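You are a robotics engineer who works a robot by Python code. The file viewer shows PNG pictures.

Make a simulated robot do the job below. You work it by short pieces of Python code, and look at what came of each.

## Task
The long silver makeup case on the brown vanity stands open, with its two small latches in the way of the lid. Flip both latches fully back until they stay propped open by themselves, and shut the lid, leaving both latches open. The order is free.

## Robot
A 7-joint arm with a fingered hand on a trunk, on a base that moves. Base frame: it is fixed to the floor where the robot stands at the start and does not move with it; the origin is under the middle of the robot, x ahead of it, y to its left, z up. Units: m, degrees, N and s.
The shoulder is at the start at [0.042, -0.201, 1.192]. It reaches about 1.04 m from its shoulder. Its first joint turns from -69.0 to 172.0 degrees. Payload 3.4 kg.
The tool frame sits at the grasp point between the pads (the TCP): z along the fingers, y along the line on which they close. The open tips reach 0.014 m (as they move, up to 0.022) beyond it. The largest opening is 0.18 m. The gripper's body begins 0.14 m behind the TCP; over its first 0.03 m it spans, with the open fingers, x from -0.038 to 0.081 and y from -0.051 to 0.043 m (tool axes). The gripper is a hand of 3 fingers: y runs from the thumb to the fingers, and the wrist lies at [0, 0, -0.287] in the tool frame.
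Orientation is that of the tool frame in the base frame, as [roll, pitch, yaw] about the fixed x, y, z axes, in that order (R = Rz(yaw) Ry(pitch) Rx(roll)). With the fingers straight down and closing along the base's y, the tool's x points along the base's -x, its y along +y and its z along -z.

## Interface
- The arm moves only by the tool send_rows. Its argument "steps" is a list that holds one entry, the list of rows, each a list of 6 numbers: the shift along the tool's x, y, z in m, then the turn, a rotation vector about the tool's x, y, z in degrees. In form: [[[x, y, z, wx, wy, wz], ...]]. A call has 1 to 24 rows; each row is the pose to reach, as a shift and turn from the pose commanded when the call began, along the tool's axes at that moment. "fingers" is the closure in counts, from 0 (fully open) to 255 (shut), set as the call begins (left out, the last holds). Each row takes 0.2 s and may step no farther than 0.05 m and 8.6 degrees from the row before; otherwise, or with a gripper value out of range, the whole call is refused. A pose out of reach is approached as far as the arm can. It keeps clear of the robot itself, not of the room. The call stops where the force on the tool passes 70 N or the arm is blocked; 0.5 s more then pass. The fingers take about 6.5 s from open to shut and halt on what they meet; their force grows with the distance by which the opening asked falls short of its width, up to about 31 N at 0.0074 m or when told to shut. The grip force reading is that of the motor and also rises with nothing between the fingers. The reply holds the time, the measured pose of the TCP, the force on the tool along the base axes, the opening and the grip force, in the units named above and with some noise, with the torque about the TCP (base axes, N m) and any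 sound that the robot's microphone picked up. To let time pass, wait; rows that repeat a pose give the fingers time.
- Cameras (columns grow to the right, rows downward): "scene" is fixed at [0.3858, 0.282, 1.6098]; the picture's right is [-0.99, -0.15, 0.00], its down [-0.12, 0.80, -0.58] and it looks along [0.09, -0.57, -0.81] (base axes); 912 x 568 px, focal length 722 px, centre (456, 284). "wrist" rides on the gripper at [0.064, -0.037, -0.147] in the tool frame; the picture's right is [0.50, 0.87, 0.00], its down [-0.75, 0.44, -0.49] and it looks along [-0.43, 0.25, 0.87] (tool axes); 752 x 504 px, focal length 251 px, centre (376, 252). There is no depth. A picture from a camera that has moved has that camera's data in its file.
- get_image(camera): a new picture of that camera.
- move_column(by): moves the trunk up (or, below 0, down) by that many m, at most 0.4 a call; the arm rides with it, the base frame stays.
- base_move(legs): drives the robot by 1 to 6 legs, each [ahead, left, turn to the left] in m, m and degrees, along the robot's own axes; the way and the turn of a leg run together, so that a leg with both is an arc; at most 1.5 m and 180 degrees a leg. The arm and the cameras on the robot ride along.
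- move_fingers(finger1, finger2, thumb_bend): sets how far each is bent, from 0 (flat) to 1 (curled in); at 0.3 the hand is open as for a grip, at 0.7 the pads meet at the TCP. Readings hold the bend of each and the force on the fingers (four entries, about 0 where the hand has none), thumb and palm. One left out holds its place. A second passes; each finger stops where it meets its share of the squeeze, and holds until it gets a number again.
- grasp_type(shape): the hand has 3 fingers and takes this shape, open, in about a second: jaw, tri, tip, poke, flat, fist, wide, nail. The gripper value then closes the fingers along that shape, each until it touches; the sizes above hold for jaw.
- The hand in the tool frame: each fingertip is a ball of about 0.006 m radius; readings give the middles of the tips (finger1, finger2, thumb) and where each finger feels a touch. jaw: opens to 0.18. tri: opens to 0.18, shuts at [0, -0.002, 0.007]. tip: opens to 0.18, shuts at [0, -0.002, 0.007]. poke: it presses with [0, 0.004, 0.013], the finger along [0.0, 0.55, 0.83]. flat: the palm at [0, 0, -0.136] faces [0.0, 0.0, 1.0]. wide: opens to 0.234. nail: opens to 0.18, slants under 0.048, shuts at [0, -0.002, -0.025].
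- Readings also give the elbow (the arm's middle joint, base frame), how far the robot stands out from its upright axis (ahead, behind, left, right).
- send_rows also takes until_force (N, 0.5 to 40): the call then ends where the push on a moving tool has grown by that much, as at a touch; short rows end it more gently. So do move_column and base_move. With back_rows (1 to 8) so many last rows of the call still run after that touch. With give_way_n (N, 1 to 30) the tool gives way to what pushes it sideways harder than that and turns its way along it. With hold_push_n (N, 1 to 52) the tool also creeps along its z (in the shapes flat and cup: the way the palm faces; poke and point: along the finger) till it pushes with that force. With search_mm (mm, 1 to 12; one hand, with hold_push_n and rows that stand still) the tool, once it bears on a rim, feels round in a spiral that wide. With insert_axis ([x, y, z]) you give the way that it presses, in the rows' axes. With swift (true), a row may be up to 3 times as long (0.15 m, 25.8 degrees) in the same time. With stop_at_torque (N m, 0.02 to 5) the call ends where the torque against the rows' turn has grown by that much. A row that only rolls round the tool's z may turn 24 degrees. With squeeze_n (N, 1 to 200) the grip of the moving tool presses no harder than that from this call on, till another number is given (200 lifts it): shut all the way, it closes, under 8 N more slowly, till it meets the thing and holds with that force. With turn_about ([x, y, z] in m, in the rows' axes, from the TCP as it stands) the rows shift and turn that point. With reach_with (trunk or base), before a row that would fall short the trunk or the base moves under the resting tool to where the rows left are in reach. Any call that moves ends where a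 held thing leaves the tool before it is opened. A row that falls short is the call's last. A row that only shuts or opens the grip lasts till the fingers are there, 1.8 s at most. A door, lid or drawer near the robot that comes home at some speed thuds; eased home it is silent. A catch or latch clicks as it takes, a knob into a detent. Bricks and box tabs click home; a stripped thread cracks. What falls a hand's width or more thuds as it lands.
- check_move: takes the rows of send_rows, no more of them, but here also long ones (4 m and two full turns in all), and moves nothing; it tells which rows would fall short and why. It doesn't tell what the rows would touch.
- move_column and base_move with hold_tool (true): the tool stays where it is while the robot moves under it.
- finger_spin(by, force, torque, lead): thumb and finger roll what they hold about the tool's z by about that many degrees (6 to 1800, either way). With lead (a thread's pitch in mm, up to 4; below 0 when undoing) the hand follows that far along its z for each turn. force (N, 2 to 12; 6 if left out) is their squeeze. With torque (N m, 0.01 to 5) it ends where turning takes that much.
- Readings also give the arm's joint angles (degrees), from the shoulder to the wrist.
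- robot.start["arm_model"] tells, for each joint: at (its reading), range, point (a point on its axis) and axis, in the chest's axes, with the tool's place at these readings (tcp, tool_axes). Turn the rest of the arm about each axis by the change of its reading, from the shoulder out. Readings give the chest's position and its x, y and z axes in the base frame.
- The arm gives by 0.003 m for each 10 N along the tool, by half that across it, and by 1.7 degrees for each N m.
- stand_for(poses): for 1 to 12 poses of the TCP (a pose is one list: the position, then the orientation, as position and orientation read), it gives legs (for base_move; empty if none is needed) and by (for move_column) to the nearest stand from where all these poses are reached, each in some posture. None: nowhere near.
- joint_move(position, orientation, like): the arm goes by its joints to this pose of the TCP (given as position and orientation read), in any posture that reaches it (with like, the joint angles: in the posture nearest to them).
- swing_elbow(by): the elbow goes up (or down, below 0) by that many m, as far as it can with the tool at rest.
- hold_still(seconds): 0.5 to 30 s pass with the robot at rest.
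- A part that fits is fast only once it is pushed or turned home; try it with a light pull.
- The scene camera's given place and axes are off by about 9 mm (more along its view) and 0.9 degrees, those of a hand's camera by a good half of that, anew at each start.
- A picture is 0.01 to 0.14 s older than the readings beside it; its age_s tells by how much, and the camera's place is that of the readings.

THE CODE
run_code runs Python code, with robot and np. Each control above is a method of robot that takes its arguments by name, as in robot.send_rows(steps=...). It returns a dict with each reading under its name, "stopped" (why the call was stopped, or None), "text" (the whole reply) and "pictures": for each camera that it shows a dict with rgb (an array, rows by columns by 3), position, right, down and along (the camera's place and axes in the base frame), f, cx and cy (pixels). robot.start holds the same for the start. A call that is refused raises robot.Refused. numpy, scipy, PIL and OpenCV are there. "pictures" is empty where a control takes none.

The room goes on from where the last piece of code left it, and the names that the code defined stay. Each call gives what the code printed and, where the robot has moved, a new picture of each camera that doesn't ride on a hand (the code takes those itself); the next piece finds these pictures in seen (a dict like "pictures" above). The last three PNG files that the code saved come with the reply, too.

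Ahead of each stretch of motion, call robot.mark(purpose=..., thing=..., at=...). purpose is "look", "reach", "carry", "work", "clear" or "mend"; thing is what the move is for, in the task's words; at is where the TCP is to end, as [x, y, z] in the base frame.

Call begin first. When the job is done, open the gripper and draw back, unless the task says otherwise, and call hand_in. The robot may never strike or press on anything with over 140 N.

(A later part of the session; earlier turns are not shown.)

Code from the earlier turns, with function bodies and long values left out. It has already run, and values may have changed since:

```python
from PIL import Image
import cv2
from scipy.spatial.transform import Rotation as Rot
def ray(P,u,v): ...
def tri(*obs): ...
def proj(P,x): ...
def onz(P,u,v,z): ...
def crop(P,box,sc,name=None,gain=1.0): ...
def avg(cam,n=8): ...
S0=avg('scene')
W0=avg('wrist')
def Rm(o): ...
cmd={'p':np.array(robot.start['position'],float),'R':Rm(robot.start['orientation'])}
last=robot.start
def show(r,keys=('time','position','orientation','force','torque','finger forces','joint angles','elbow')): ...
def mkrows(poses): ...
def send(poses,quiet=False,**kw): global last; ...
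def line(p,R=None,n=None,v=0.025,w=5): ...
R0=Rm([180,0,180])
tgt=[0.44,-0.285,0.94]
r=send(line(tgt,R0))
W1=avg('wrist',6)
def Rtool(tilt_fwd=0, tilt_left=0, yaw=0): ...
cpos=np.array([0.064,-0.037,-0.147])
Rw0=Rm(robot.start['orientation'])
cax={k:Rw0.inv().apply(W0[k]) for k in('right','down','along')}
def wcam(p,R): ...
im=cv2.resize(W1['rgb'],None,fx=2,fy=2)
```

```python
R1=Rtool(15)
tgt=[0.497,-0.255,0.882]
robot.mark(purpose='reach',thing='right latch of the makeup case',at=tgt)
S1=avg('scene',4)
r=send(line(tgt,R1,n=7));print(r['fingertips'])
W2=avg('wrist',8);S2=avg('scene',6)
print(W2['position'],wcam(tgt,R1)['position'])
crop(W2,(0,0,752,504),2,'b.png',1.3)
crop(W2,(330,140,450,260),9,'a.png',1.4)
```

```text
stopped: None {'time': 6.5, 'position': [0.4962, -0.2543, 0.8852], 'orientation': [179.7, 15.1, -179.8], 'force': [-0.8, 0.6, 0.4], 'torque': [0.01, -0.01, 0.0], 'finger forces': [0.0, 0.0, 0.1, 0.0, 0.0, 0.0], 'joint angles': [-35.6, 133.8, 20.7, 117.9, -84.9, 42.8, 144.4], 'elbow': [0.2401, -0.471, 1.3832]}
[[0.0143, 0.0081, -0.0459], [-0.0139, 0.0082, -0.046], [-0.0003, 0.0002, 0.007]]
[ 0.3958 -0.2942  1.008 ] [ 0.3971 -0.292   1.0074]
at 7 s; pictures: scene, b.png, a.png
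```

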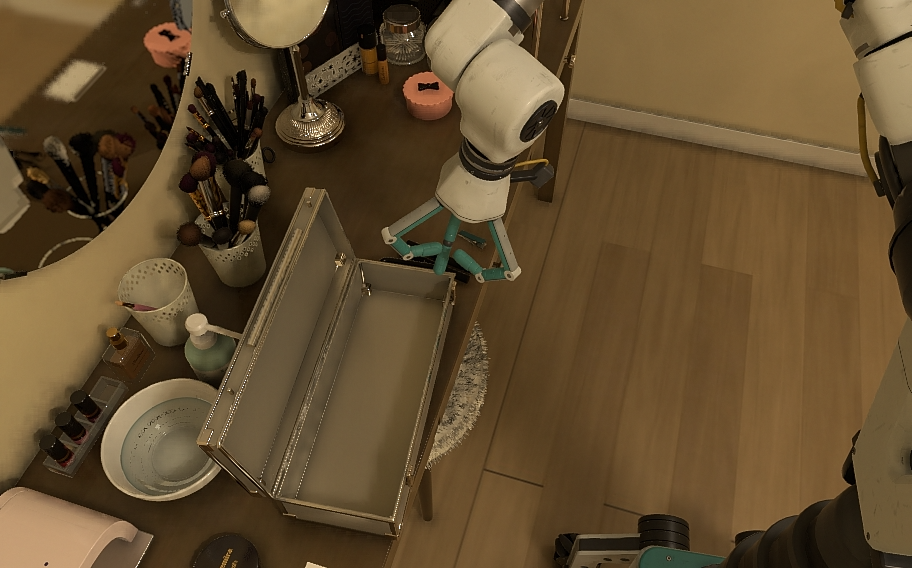

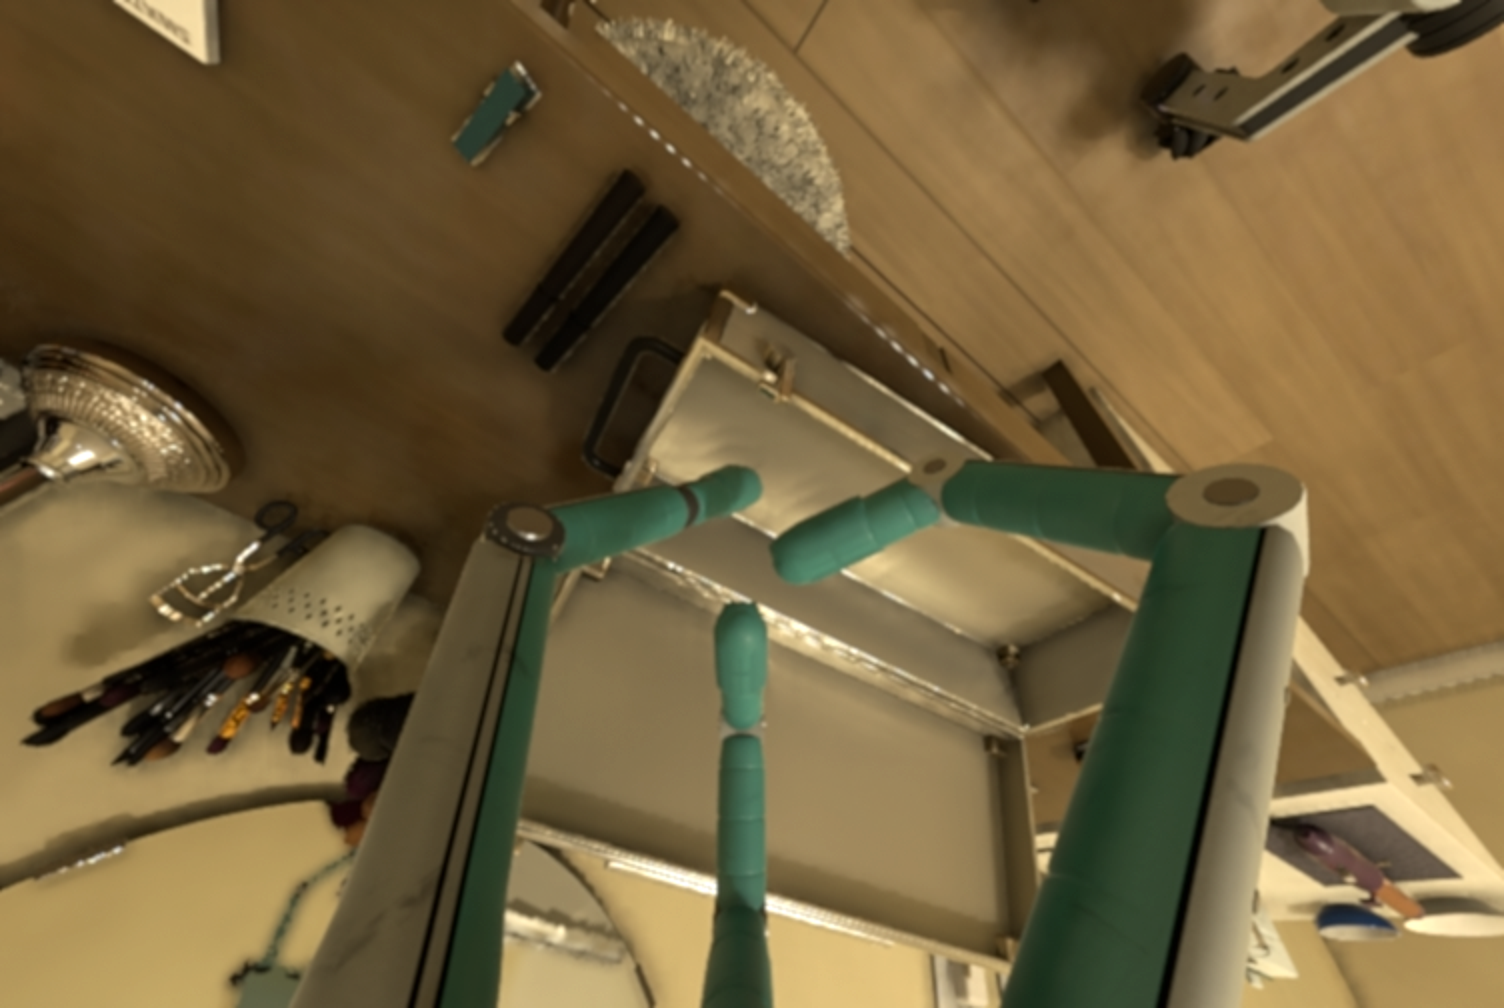

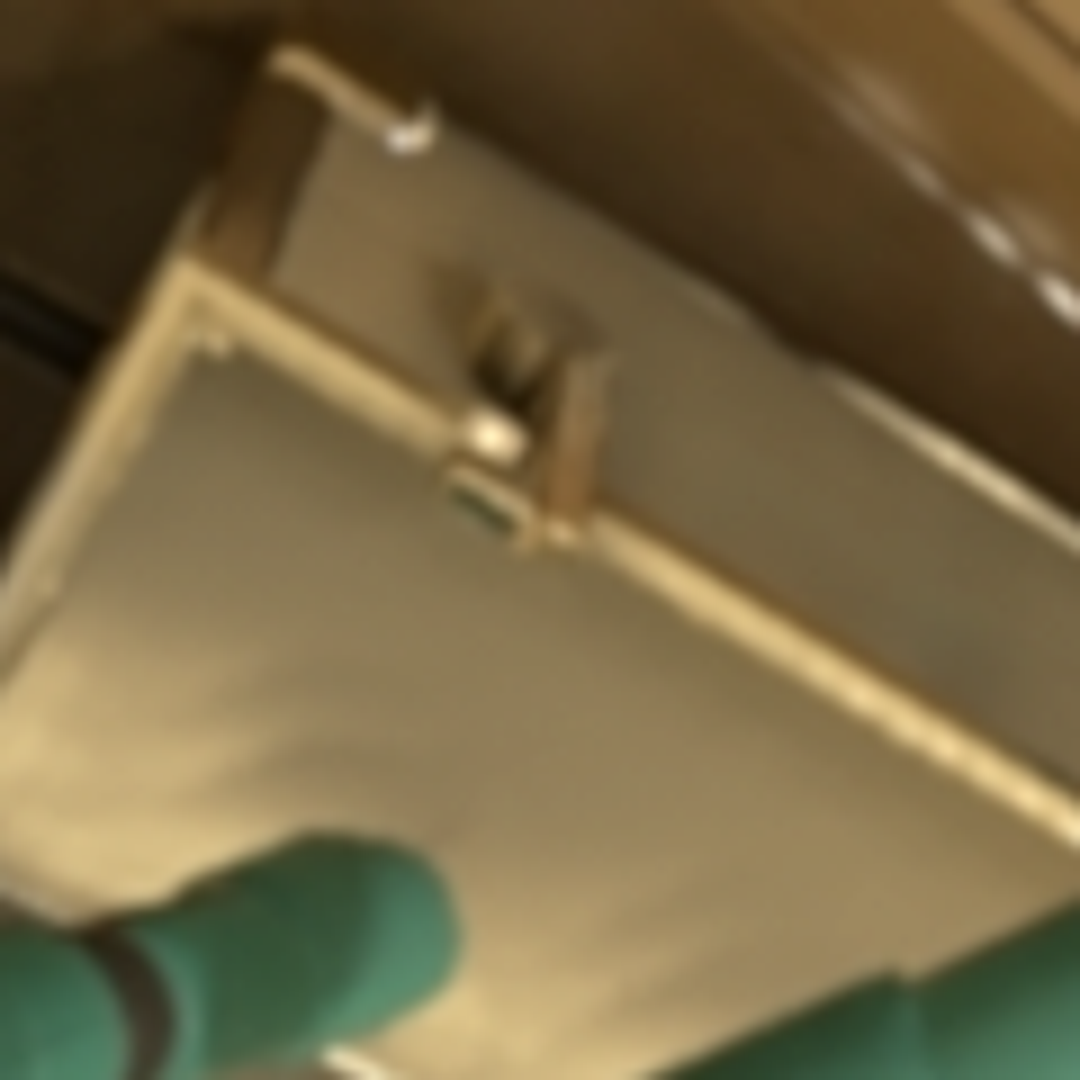

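```python
from PIL import ImageDraw
def tiles(items,name,h=15,sc=10,cols=4,gain=1.5):
    n=len(items);rows=(n+cols-1)//cols;T=2*h*sc
    c=Image.new('RGB',(T*cols,T*rows))
    for i,(lab,P,u,v) in enumerate(items):
        M=np.array([[1/sc,0,u-h+0.5/sc-0.5],[0,1/sc,v-h+0.5/sc-0.5]])
        a=cv2.warpAffine(P['rgb'],M,(T,T),flags=cv2.INTER_CUBIC|cv2.WARP_INVERSE_MAP)
        im=Image.fromarray(np.clip(a*gain,0,255).astype(np.uint8));d=ImageDraw.Draw(im)
        m=T//2
        d.line([m-8,m,m+8,m],fill=(255,0,0));d.line([m,m-8,m,m+8],fill=(255,0,0));d.rectangle([0,0,T-1,T-1],outline=(255,255,255))
        d.text((4,4),f'{lab} {u:.1f},{v:.1f}',fill=(0,255,255))
        c.paste(im,((i%cols)*T,(i//cols)*T))
    c.save(name)
tiles([('S0 f1',S0,632,123),('S0 f2',S0,470,105),('S0 th',S0,562,30),('S1 th',S1,490,230),('S2 th',S2,440,269),('W1 th',W1,371,242),('W0 f1',W0,511,174),('W0 f2',W0,373,340),('W0 th',W0,235,172),('W1 f1',W1,399,279),('W1 f2',W1,370,311),('S1 f',S1,490,206)],'a.png',h=15,sc=10)
tiles([('S F-',S0,455.5,273.5),('S F+',S0,394.3,520),('S B-',S0,356,258.3),('S B+',S0,275,497.3),
('W0 F-',W0,378.7,231),('W0 F+',W0,508,304),('W0 B-',W0,344.5,281.5),('W0 B+',W0,467,341),
('W1 F-',W1,348.6,225.6),('W1 F+',W1,550,335.4),('W1 B-',W1,303.5,302),('W1 B+',W1,486,384),
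('W2 F-',W2,350.2,168.2),('W2 bot',W2,361.5,145),('W1 bot',W1,351.7,210),('W2 B+',W2,512,366)],'b.png')
tiles([('S c1',S0,507,151),('S c2',S0,492,190),('S c3',S0,457,183),('S c4',S0,473,144.5),
('W0 c1',W0,238.5,121.5),('W0 c2',W0,284,155.5),('W0 c3',W0,270,180.5),('W0 c4',W0,225,151),
('W1 c1',W1,95.5,33),('W1 c2',W1,189.5,97),('W1 c3',W1,173,143.5),('W1 c4',W1,85.5,89),
('W2 c3',W2,104,32),('W0 bot',W0,379,220.5),('S bot',S0,452.5,310),('S clip',S0,472,239)],'c.png',gain=1.1)
```

```text
at 7 s; pictures: a.png, b.png, c.png
```

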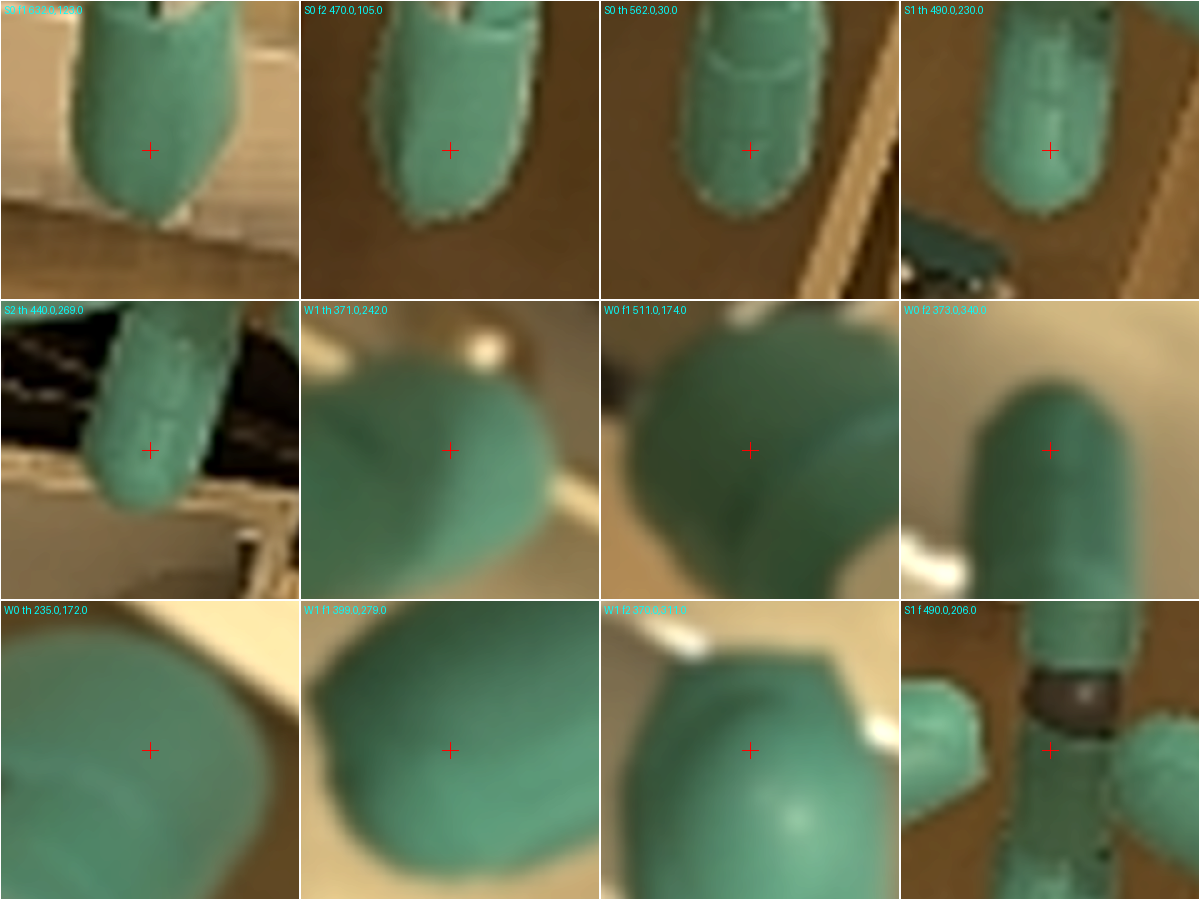

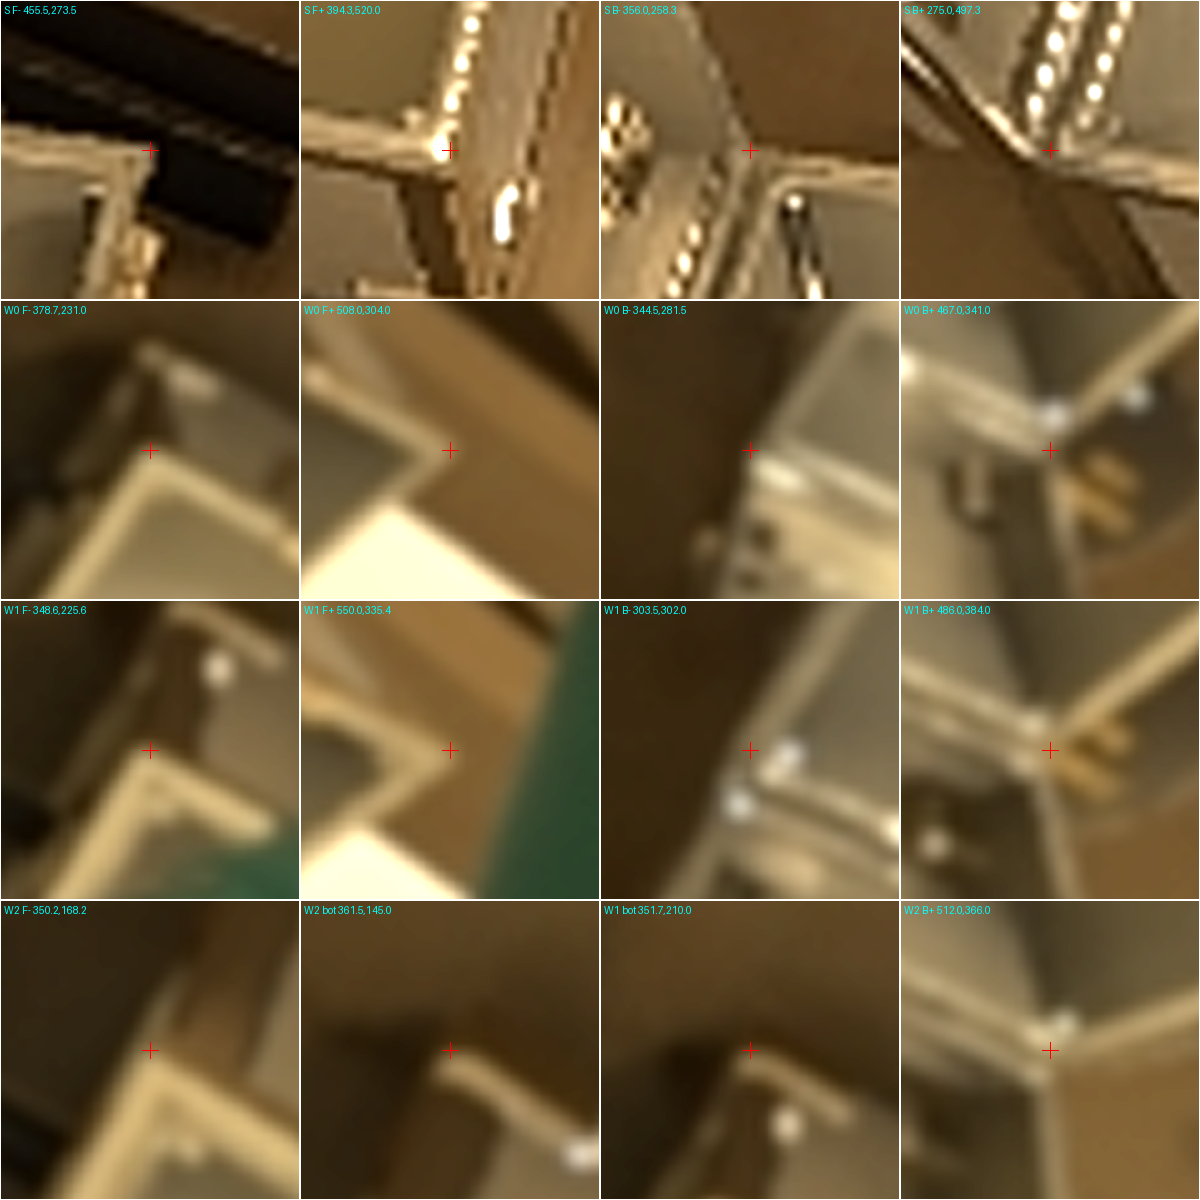

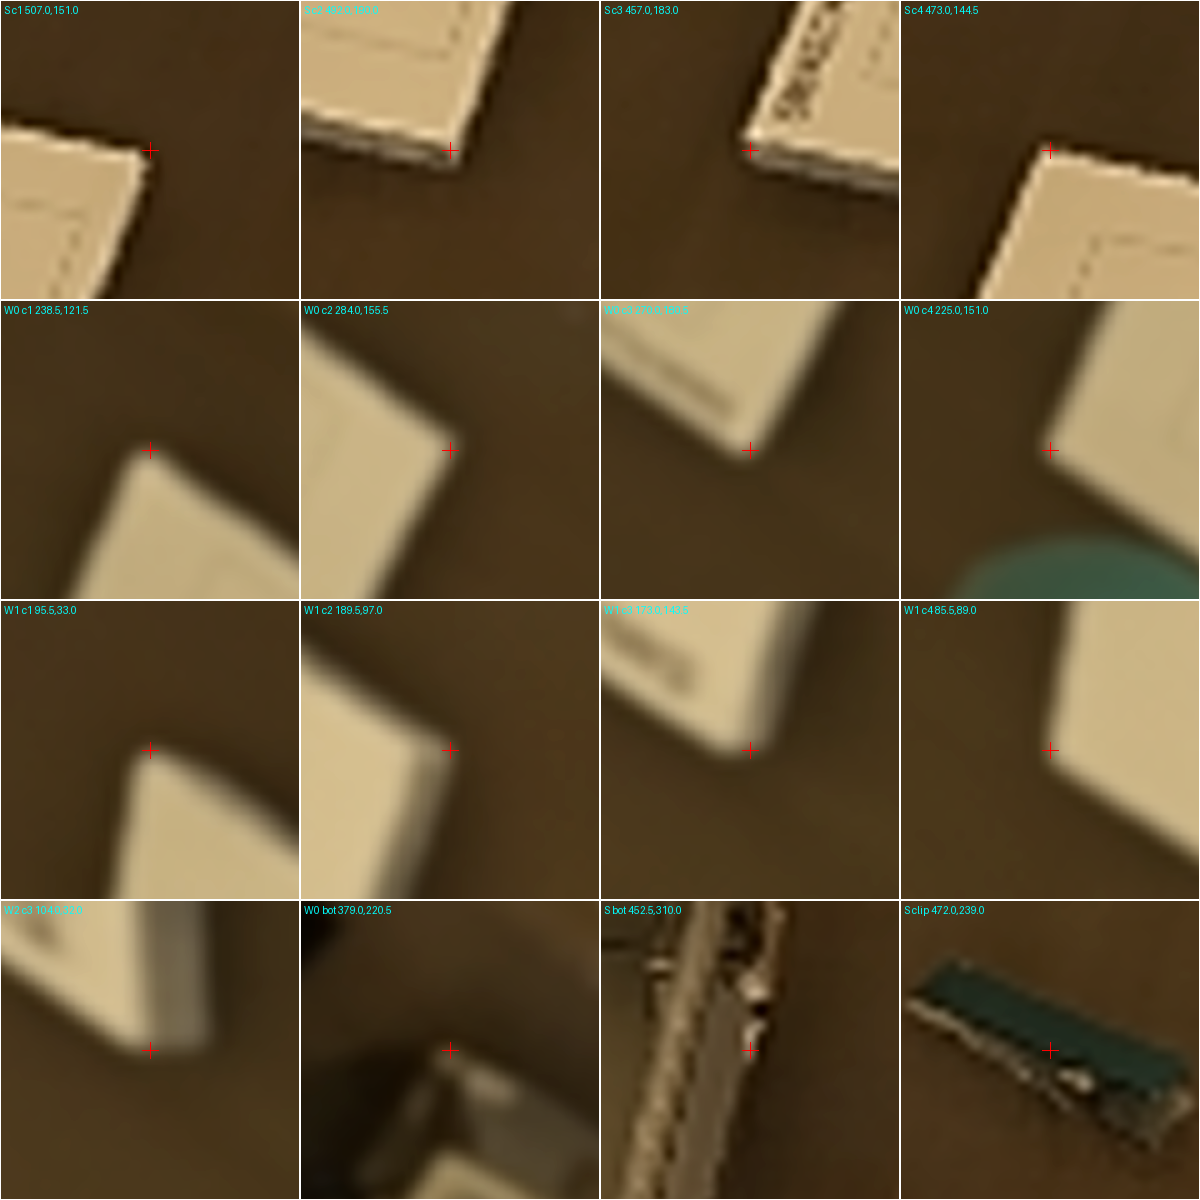

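```python
from scipy.optimize import least_squares
ang=np.arcsin(0.4945)
rr=np.array([0.5,0.8660254,0]);al=np.array([-0.8660254*np.sin(ang),0.5*np.sin(ang),np.cos(ang)]);dn=np.cross(al,rr)
Cm=np.stack([rr,dn,al],1)
def toolpose(W):
    R=Rot.from_matrix(np.stack([W['right'],W['down'],W['along']],1)@Cm.T);return W['position']-R.apply(cpos),R
for W in(W0,W1,W2):p,R=toolpose(W);print(p,R.as_euler('xyz',degrees=True))
def adj(P,x):
    M=np.stack([P['right'],P['down'],P['along']],1);Q=dict(P)
    Q['position']=P['position']+M@x[:3];M2=M@Rot.from_rotvec(x[3:6]).as_matrix()
    Q['right'],Q['down'],Q['along']=M2.T;return Q
views={'S':S0,'W0':W0,'W1':W1,'W2':W2}
obs={'F-':{'S':(456,273.3),'W0':(378.5,230.5),'W1':(348.4,225),'W2':(350.2,168)},
'F+':{'S':(394.5,522.3),'W0':(508.3,304.3),'W1':(550.5,336)},
'B-':{'S':(356,258.3),'W0':(344.7,281.7),'W1':(302.5,304.3)},
'B+':{'S':(275,498.3),'W0':(468.3,339.8),'W1':(486,384),'W2':(512.5,367.5)},
'bot':{'W0':(378.3,220),'W1':(351.2,209.7),'W2':(361.3,145)},
'c1':{'S':(507,151.3),'W0':(237.8,120.7),'W1':(94.7,32.3)},
'c2':{'S':(492.9,189),'W0':(284.6,154.3),'W1':(186.8,95)},
'c3':{'S':(456,181.5),'W0':(269.6,182),'W1':(171.8,144.8),'W2':(104.3,33.3)},
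'c4':{'S':(472.3,144.2),'W0':(224,151),'W1':(85.2,90)}}
def tipw(W,t):p,R=toolpose(W);return p+R.apply(t)
TH=np.array([-0.0003,0.0002,0.007])
known=[('S',tipw(W0,[0.083,0.048,0.007]),(631,123.3),1.0),('S',tipw(W0,[-0.083,0.048,0.007]),(469.7,105),1.0),('S',tipw(W0,[0,-0.096,0.007]),(561.3,30.5),0.7),
('S',tipw(W1,TH),(489,231),0.5),('S',tipw(W2,TH),(438.7,270),0.5),
('W1',tipw(W1,TH),(371.8,242),1.0),('W0',tipw(W0,[0.083,0.048,0.007]),(511,174),2),('W0',tipw(W0,[-0.083,0.048,0.007]),(373,340),1.0),('W0',tipw(W0,[0,-0.096,0.007]),(234,173),2),
('W1',tipw(W1,[0.0143,0.0081,-0.0459]),(399,278.5),2),('W1',tipw(W1,[-0.0139,0.0082,-0.046]),(370,312),2)]
def BA():
    global xs,xw,PT,V
    names=list(obs);wn=[k for k in views if k!='S']
    X0=np.concatenate([np.zeros(12+6*len(wn))]+[tri(*[(views[v],*uv) for v,uv in obs[n].items()])[0] for n in names])
    def cams(X):
        V={'S':adj(views['S'],X[:6])}
        for i,k in enumerate(wn):V[k]=adj(views[k],X[6:12]+X[12+6*i:18+6*i])
        return V
    o=12+6*len(wn)
    def res(X):
        V=cams(X);r=[X[:3]/[0.008,0.008,0.012],X[3:6]/0.012,X[6:9]/0.005,X[9:12]/0.007]
        for i in range(len(wn)): r+=[X[12+6*i:15+6*i]/0.0003,X[15+6*i:18+6*i]/0.001]
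        for i,n in enumerate(names):
            for v,uv in obs[n].items(): r.append((proj(V[v],X[o+3*i:o+3+3*i])-uv)/0.6)
        for v,x,uv,s in known:r.append((proj(V[v],x)-uv)/s)
        return np.concatenate(r)
    s=least_squares(res,X0,loss='soft_l1',x_scale=0.001);X=s.x
    sd=np.sqrt(np.diag(np.linalg.inv(s.jac.T@s.jac)))
    xs,xw=X[:6],X[6:12];V=cams(X);PT={n:X[o+3*i:o+3+3*i] for i,n in enumerate(names)}
    print('scene',xs,'wrist',xw,'cost',s.cost)
    for i,n in enumerate(names):print(n,PT[n],sd[o+3*i:o+3+3*i],{v:np.round(proj(V[v],PT[n])-uv,1).tolist() for v,uv in obs[n].items()})
    print([(v,np.round(proj(V[v],x)-uv,1).tolist()) for v,x,uv,s in known])
BA()
```

```text
[ 0.3844 -0.3569  1.1106] [179.9763  -0.1429 179.9576]
[ 0.4386 -0.2826  0.9412] [-179.9489   -0.049   179.8788]
[ 0.4956 -0.2564  0.8828] [ 179.8157   15.0568 -179.7992]
scene [ 0.0037 -0.0027 -0.0009  0.0013 -0.0104 -0.0081] wrist [ 0.0032 -0.0054 -0.0049  0.0019 -0.0019 -0.0001] cost 14.368688621644251
F- [ 0.4819 -0.2918  0.8256] [0.0009 0.0007 0.0015] {'S': [-0.2, -0.2], 'W0': [0.2, 0.1], 'W1': [-0.6, -0.2], 'W2': [0.4, 0.0]}
F+ [0.4918 0.0503 0.8264] [0.0013 0.0012 0.0019] {'S': [-0.1, -0.0], 'W0': [0.1, -0.5], 'W1': [0.1, 0.1]}
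B- [ 0.6212 -0.294   0.8246] [0.0013 0.0014 0.0019] {'S': [0.3, 0.7], 'W0': [0.2, -0.0], 'W1': [-1.4, 0.3]}
B+ [0.6276 0.0463 0.8267] [0.0014 0.0012 0.0018] {'S': [-0.1, -0.0], 'W0': [-0.9, 0.1], 'W1': [0.1, -0.2], 'W2': [0.3, 0.0]}
bot [ 0.4829 -0.292   0.7738] [0.003  0.0009 0.0076] {'W0': [-0.1, 0.6], 'W1': [0.0, 0.0], 'W2': [0.0, -0.2]}
c1 [ 0.4474 -0.5965  0.766 ] [0.0017 0.0026 0.0031] {'S': [0.0, -0.1], 'W0': [-0.3, 0.6], 'W1': [0.2, -0.3]}
c2 [ 0.4576 -0.5066  0.7681] [0.0016 0.002  0.0029] {'S': [0.7, 0.1], 'W0': [-0.3, -0.1], 'W1': [0.0, 0.4]}
c3 [ 0.52   -0.5146  0.7658] [0.0015 0.0018 0.0023] {'S': [-0.4, 0.3], 'W0': [0.2, -0.7], 'W1': [0.2, 0.1], 'W2': [-0.3, 0.1]}
c4 [ 0.5079 -0.6048  0.7659] [0.0019 0.0026 0.003 ] {'S': [-0.5, -0.5], 'W0': [0.3, -0.2], 'W1': [0.1, -0.2]}
[('S', [-0.5, -0.8]), ('S', [1.4, 0.3]), ('S', [0.1, 0.1]), ('S', [0.1, -0.1]), ('S', [0.0, 0.1]), ('W1', [0.2, 1.4]), ('W0', [-2.1, -0.9]), ('W0', [0.1, -0.7]), ('W0', [0.1, 0.1]), ('W1', [-0.5, -1.5]), ('W1', [1.0, 1.9])]
at 7 s; pictures: none, as the robot has not moved
```

```python
def caseframe():
    global O,ey,ex,ez
    O=PT['F-'].copy();ey=PT['F+']-PT['F-'];ey[2]=0;ey/=np.linalg.norm(ey);ez=np.array([0,0,1.]);ex=np.cross(ey,ez)
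caseframe()
def C(a,b,c):return O+ex*a+ey*b+ez*c
def toC(p):return np.array([(p-O)@ex,(p-O)@ey,(p-O)@ez])
def rect(P,fn,ur,vr,ppm=10,gain=1.5,step=10):
    us=np.arange(ur[0]*ppm,ur[1]*ppm,np.sign(ur[1]-ur[0]))/ppm;vs=np.arange(vr[0]*ppm,vr[1]*ppm,np.sign(vr[1]-vr[0]))/ppm
    U,Vv=np.meshgrid(us,vs);X=fn(U[...,None]/1000,Vv[...,None]/1000)-P['position']
    z=X@P['along'];mx=P['cx']+P['f']*(X@P['right'])/z-0.5;my=P['cy']+P['f']*(X@P['down'])/z-0.5
    a=cv2.remap(P['rgb'],mx.astype(np.float32),my.astype(np.float32),cv2.INTER_LANCZOS4)
    im=Image.fromarray(np.clip(a*gain,0,255).astype(np.uint8));d=ImageDraw.Draw(im)
    for i,u in enumerate(us):
        if abs(u/step-round(u/step))<1e-6:
            d.text((i+2,0),str(int(u)),fill=(0,255,255))
            for j,v in enumerate(vs):
                if abs(v/step-round(v/step))<1e-6:
                    d.ellipse([i-1,j-1,i+1,j+1],fill=(0,255,255));d.text((0,j+2),str(int(v)),fill=(0,255,255))
    return im
def hcat(ims,name):
    c=Image.new('RGB',(sum(i.width for i in ims),max(i.height for i in ims)));x=0
    for i in ims:c.paste(i,(x,0));x+=i.width
    c.save(name)
hcat([rect(V[k],lambda u,v:C(-0.004,u,v),(70,0),(40,-70),7) for k in('W2','W0')],'a.png')
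hcat([rect(V[k],lambda u,v:C(-0.004,u,v),(345,275),(40,-70),7) for k in('W1','W0')],'b.png')
hcat([rect(V['S'],lambda u,v:C(u,v,0.015),(30,-25),(-10,90),9),rect(V['S'],lambda u,v:C(u,v,0.015),(30,-25),(260,360),9)],'c.png')
for o in [((V['S'],454,285),(V['W2'],385,197)),((V['S'],454,285),(V['W0'],394.8,241)),((V['S'],409.3,470),(V['W1'],534,329.5)),((V['S'],409.3,470),(V['W0'],494.5,297))]:
    p,e=tri(*o);print(p,toC(p),e)
```

```text
[ 0.4792 -0.2602  0.8425] [-0.0037  0.0316  0.0169] [0.0003, 0.0003]
[ 0.4787 -0.2594  0.8431] [-0.0042  0.0323  0.0175] [0.0002, 0.0002]
[ 0.4857 -0.0037  0.8436] [-0.0045  0.2881  0.018 ] [0.0002, 0.0002]
[ 0.4861 -0.0044  0.8416] [-0.0041  0.2874  0.016 ] [0.0004, 0.0004]
at 7 s; pictures: a.png, b.png, c.png
```

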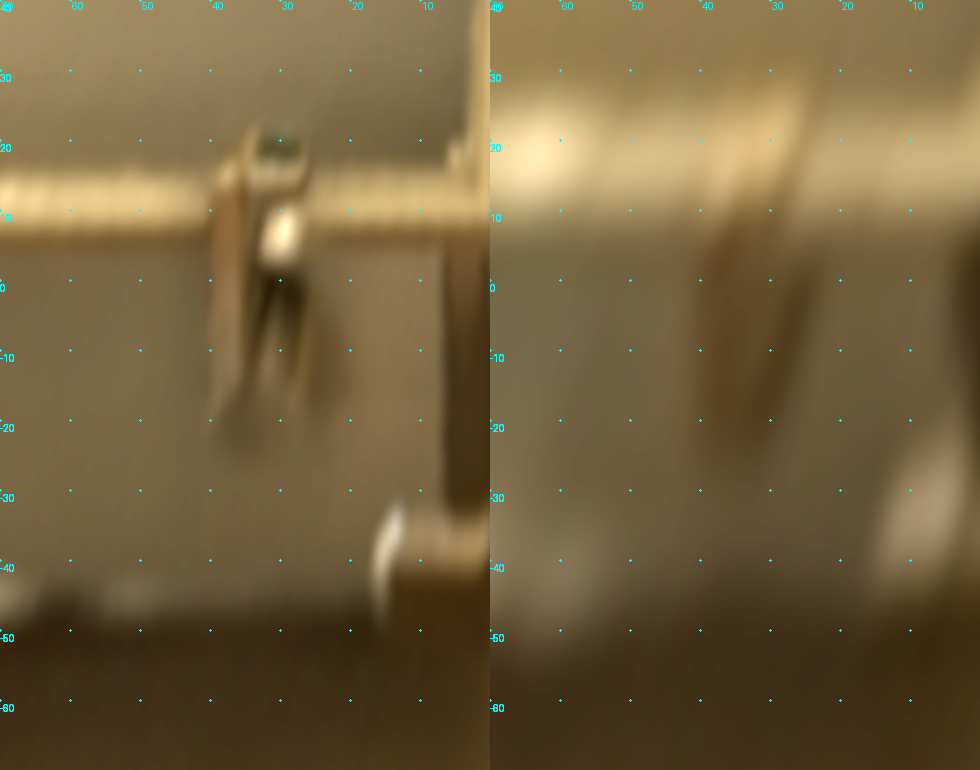

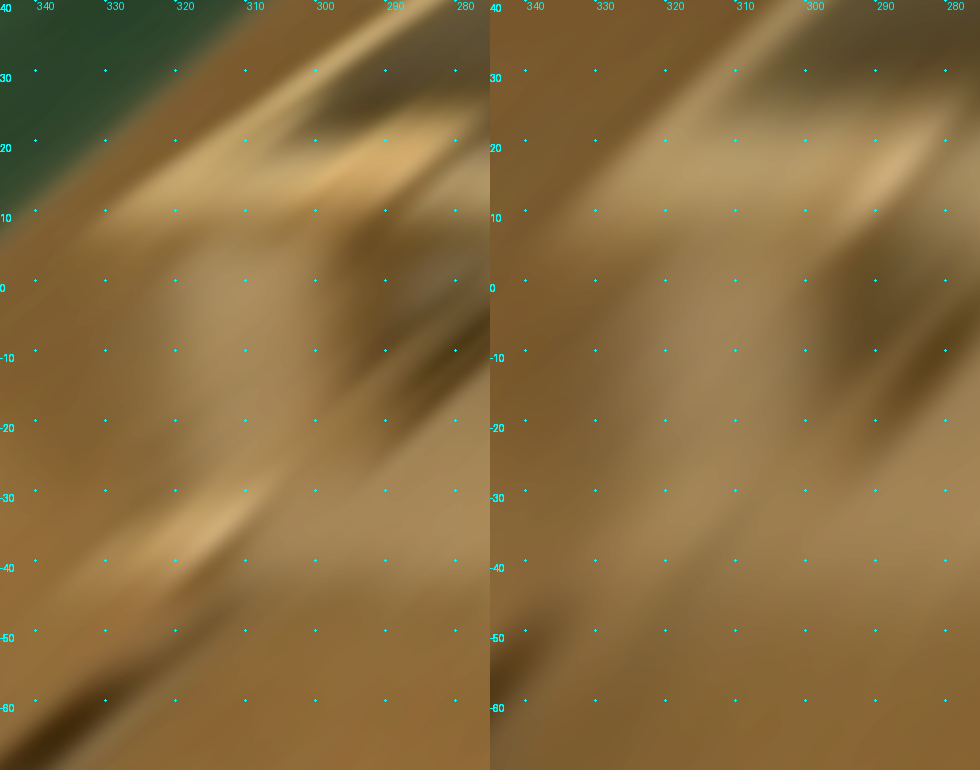

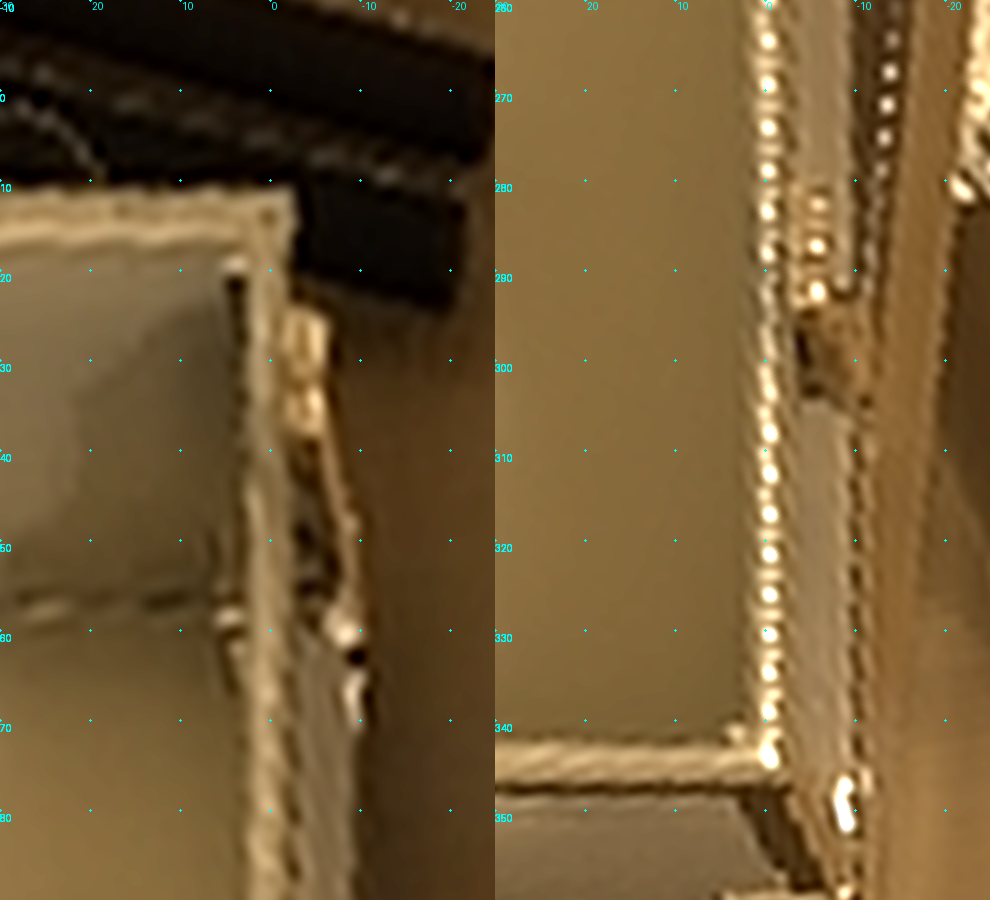

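```python
p2,R2=toolpose(W2)
for nm,a,b in[('f2 knuckle',(388,236),(370,455)),('f2 joint',(407,254),(370,365)),('f1 knuckle',(514,272),(618,265)),('f1 joint',(481,274),(468,246))]:
    p,e=tri((V['S'],*a),(V['W2'],*b));print(nm,R2.inv().apply(p-p2),e)
def tcp_for(tip,R): return np.array(tip)-R.apply(TH)
Ha,Hc=-0.004,-0.014
def arcpt(b,th,r=0.025,d=0.009):
    t=np.radians(th);return C(Ha-r*np.sin(t)+d*np.cos(t),b,Hc+r*np.cos(t)+d*np.sin(t))
def look(box=(325,190,425,290),sbox=None):
    global Wn,Sn
    Wn=avg('wrist',6);Sn=avg('scene',5)
    t=tipw(Wn,TH);print('tip in case frame',toC(t),'cmd',toC(cmd['p']+cmd['R'].apply(TH)))
    if sbox is None:
        u,v=proj(V['S'],t).astype(int);sbox=(u-35,v-50,u+35,v+50)
    hcat([crop(Wn,box,8,gain=1.4),crop(Sn,sbox,8,gain=1.6)],'a.png')
b1=0.032
start=tcp_for(C(0.011,b1,0.0115),R1)
robot.mark(purpose='reach',thing='right latch of the makeup case',at=start.tolist())
r=send(line(start,R1,n=7),until_force=3)
look();W3,S3=Wn,Sn
```

```text
f2 knuckle [-0.0742  0.0416 -0.0838] [0.0009, 0.0009]
f2 joint [-0.0482  0.0286 -0.0471] [0.0016, 0.0016]
f1 knuckle [ 0.0736  0.042  -0.0876] [0.0006, 0.0006]
f1 joint [ 0.045   0.0267 -0.0455] [0.0004, 0.0004]
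stopped: None {'time': 8.7, 'position': [0.4911, -0.261, 0.8461], 'orientation': [179.7, 15.0, -179.8], 'force': [-0.9, -0.2, 0.4], 'torque': [-0.01, -0.01, -0.01], 'finger forces': [0.0, 0.0, 0.1, 0.0, 0.1, 0.0], 'joint angles': [-40.2, 134.8, 19.7, 117.8, -90.5, 38.9, 149.0], 'elbow': [0.2592, -0.47, 1.3702]}
tip in case frame [0.0102 0.0317 0.0134] cmd [0.011  0.032  0.0115]
at 9 s; pictures: scene, a.png
```

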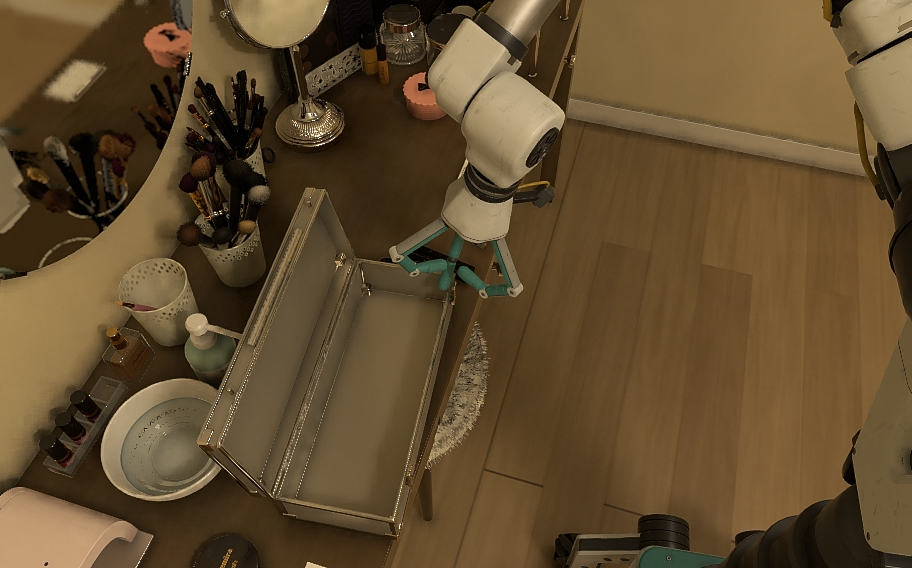

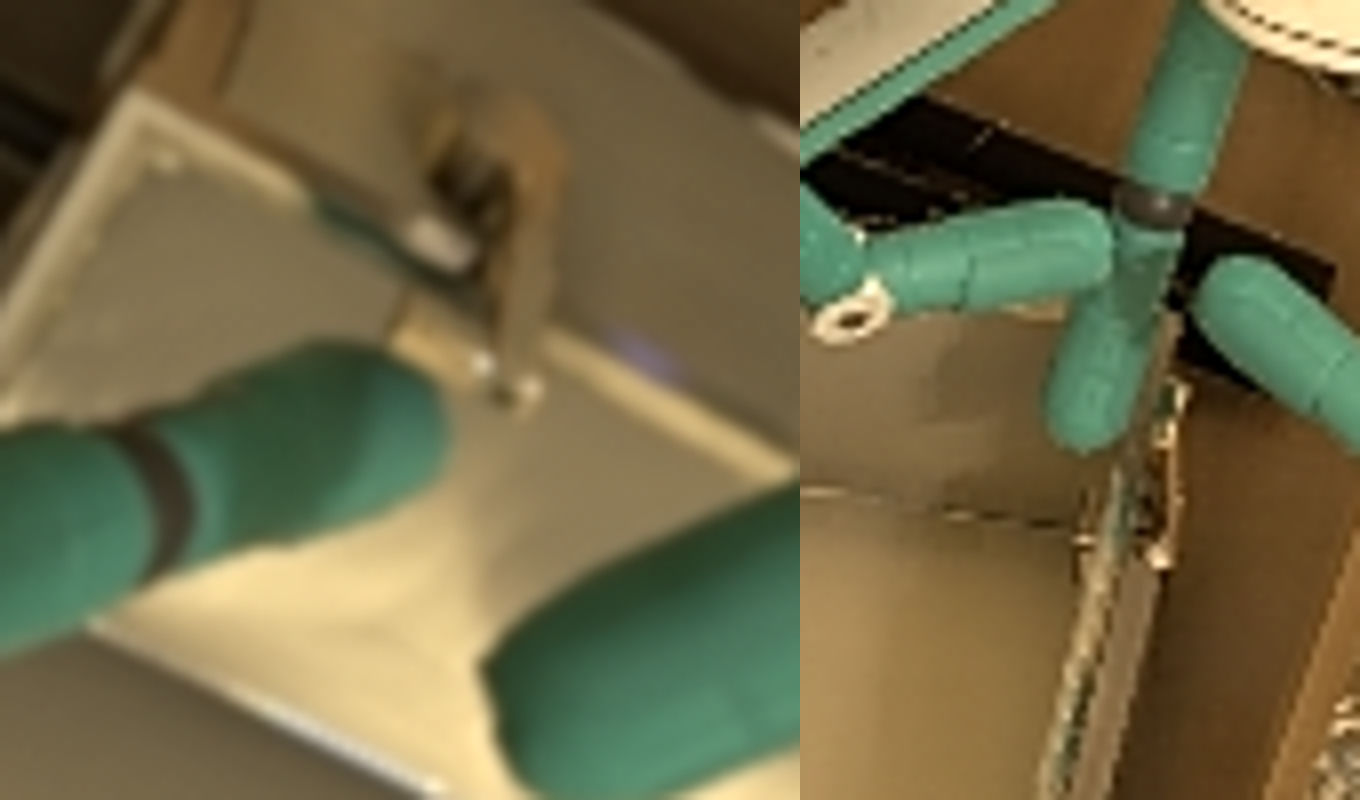

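```python
def avgf(cam,n=20):
    Ps=[robot.get_image(camera=cam)['pictures'][cam] for _ in range(n)]
    P=dict(Ps[-1]);P['rgb']=np.mean([p['rgb'].astype(np.float32) for p in Ps],0)
    for k in('position','right','down','along'):P[k]=np.mean([p[k] for p in Ps],0)
    return P
def deconv(P,s=1.0,it=25):
    Q=dict(P);y=P['rgb'].astype(np.float32)+1;x=y.copy()
    for _ in range(it): x*=cv2.GaussianBlur(y/cv2.GaussianBlur(x,(0,0),s),(0,0),s)
    Q['rgb']=x;return Q
W3f=avgf('wrist',24)
A=adj(deconv(W3f),xw)
hcat([rect(A,lambda u,v:C(-0.006,u,v),(55,10),(30,-35),14),rect(deconv(V['W2']),lambda u,v:C(-0.006,u,v),(55,10),(30,-35),14)],'a.png')
hcat([crop(deconv(W3f),(360,190,410,250),14,gain=1.5),crop(deconv(W1),(505,295,555,345),14,gain=1.5)],'b.png')
hcat([crop(S0,(295,185,335,225),16,gain=1.6),crop(S0,(210,370,250,410),16,gain=1.6)],'c.png')
for o in [((V['S'],309.3,204),(V['W0'],342,349)),((V['S'],230.3,391),(V['W0'],456,394)),((V['S'],325.3,189.3),(V['W0'],329,338)),((V['S'],220,445),(V['W0'],478,397.5))]:
    p,e=tri(*o);print(p,toC(p),e)
```

```text
[ 0.6559 -0.2659  0.9617] [0.1732 0.0309 0.1361] [0.0, 0.0]
[ 0.6621 -0.0103  0.9621] [0.172  0.2866 0.1365] [0.0011, 0.0011]
[ 0.6452 -0.2958  0.9584] [0.1633 0.0007 0.1328] [0.0005, 0.0005]
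[0.6549 0.0438 0.9564] [0.1632 0.3405 0.1309] [0.0006, 0.0006]
at 9 s; pictures: a.png, b.png, c.png
```

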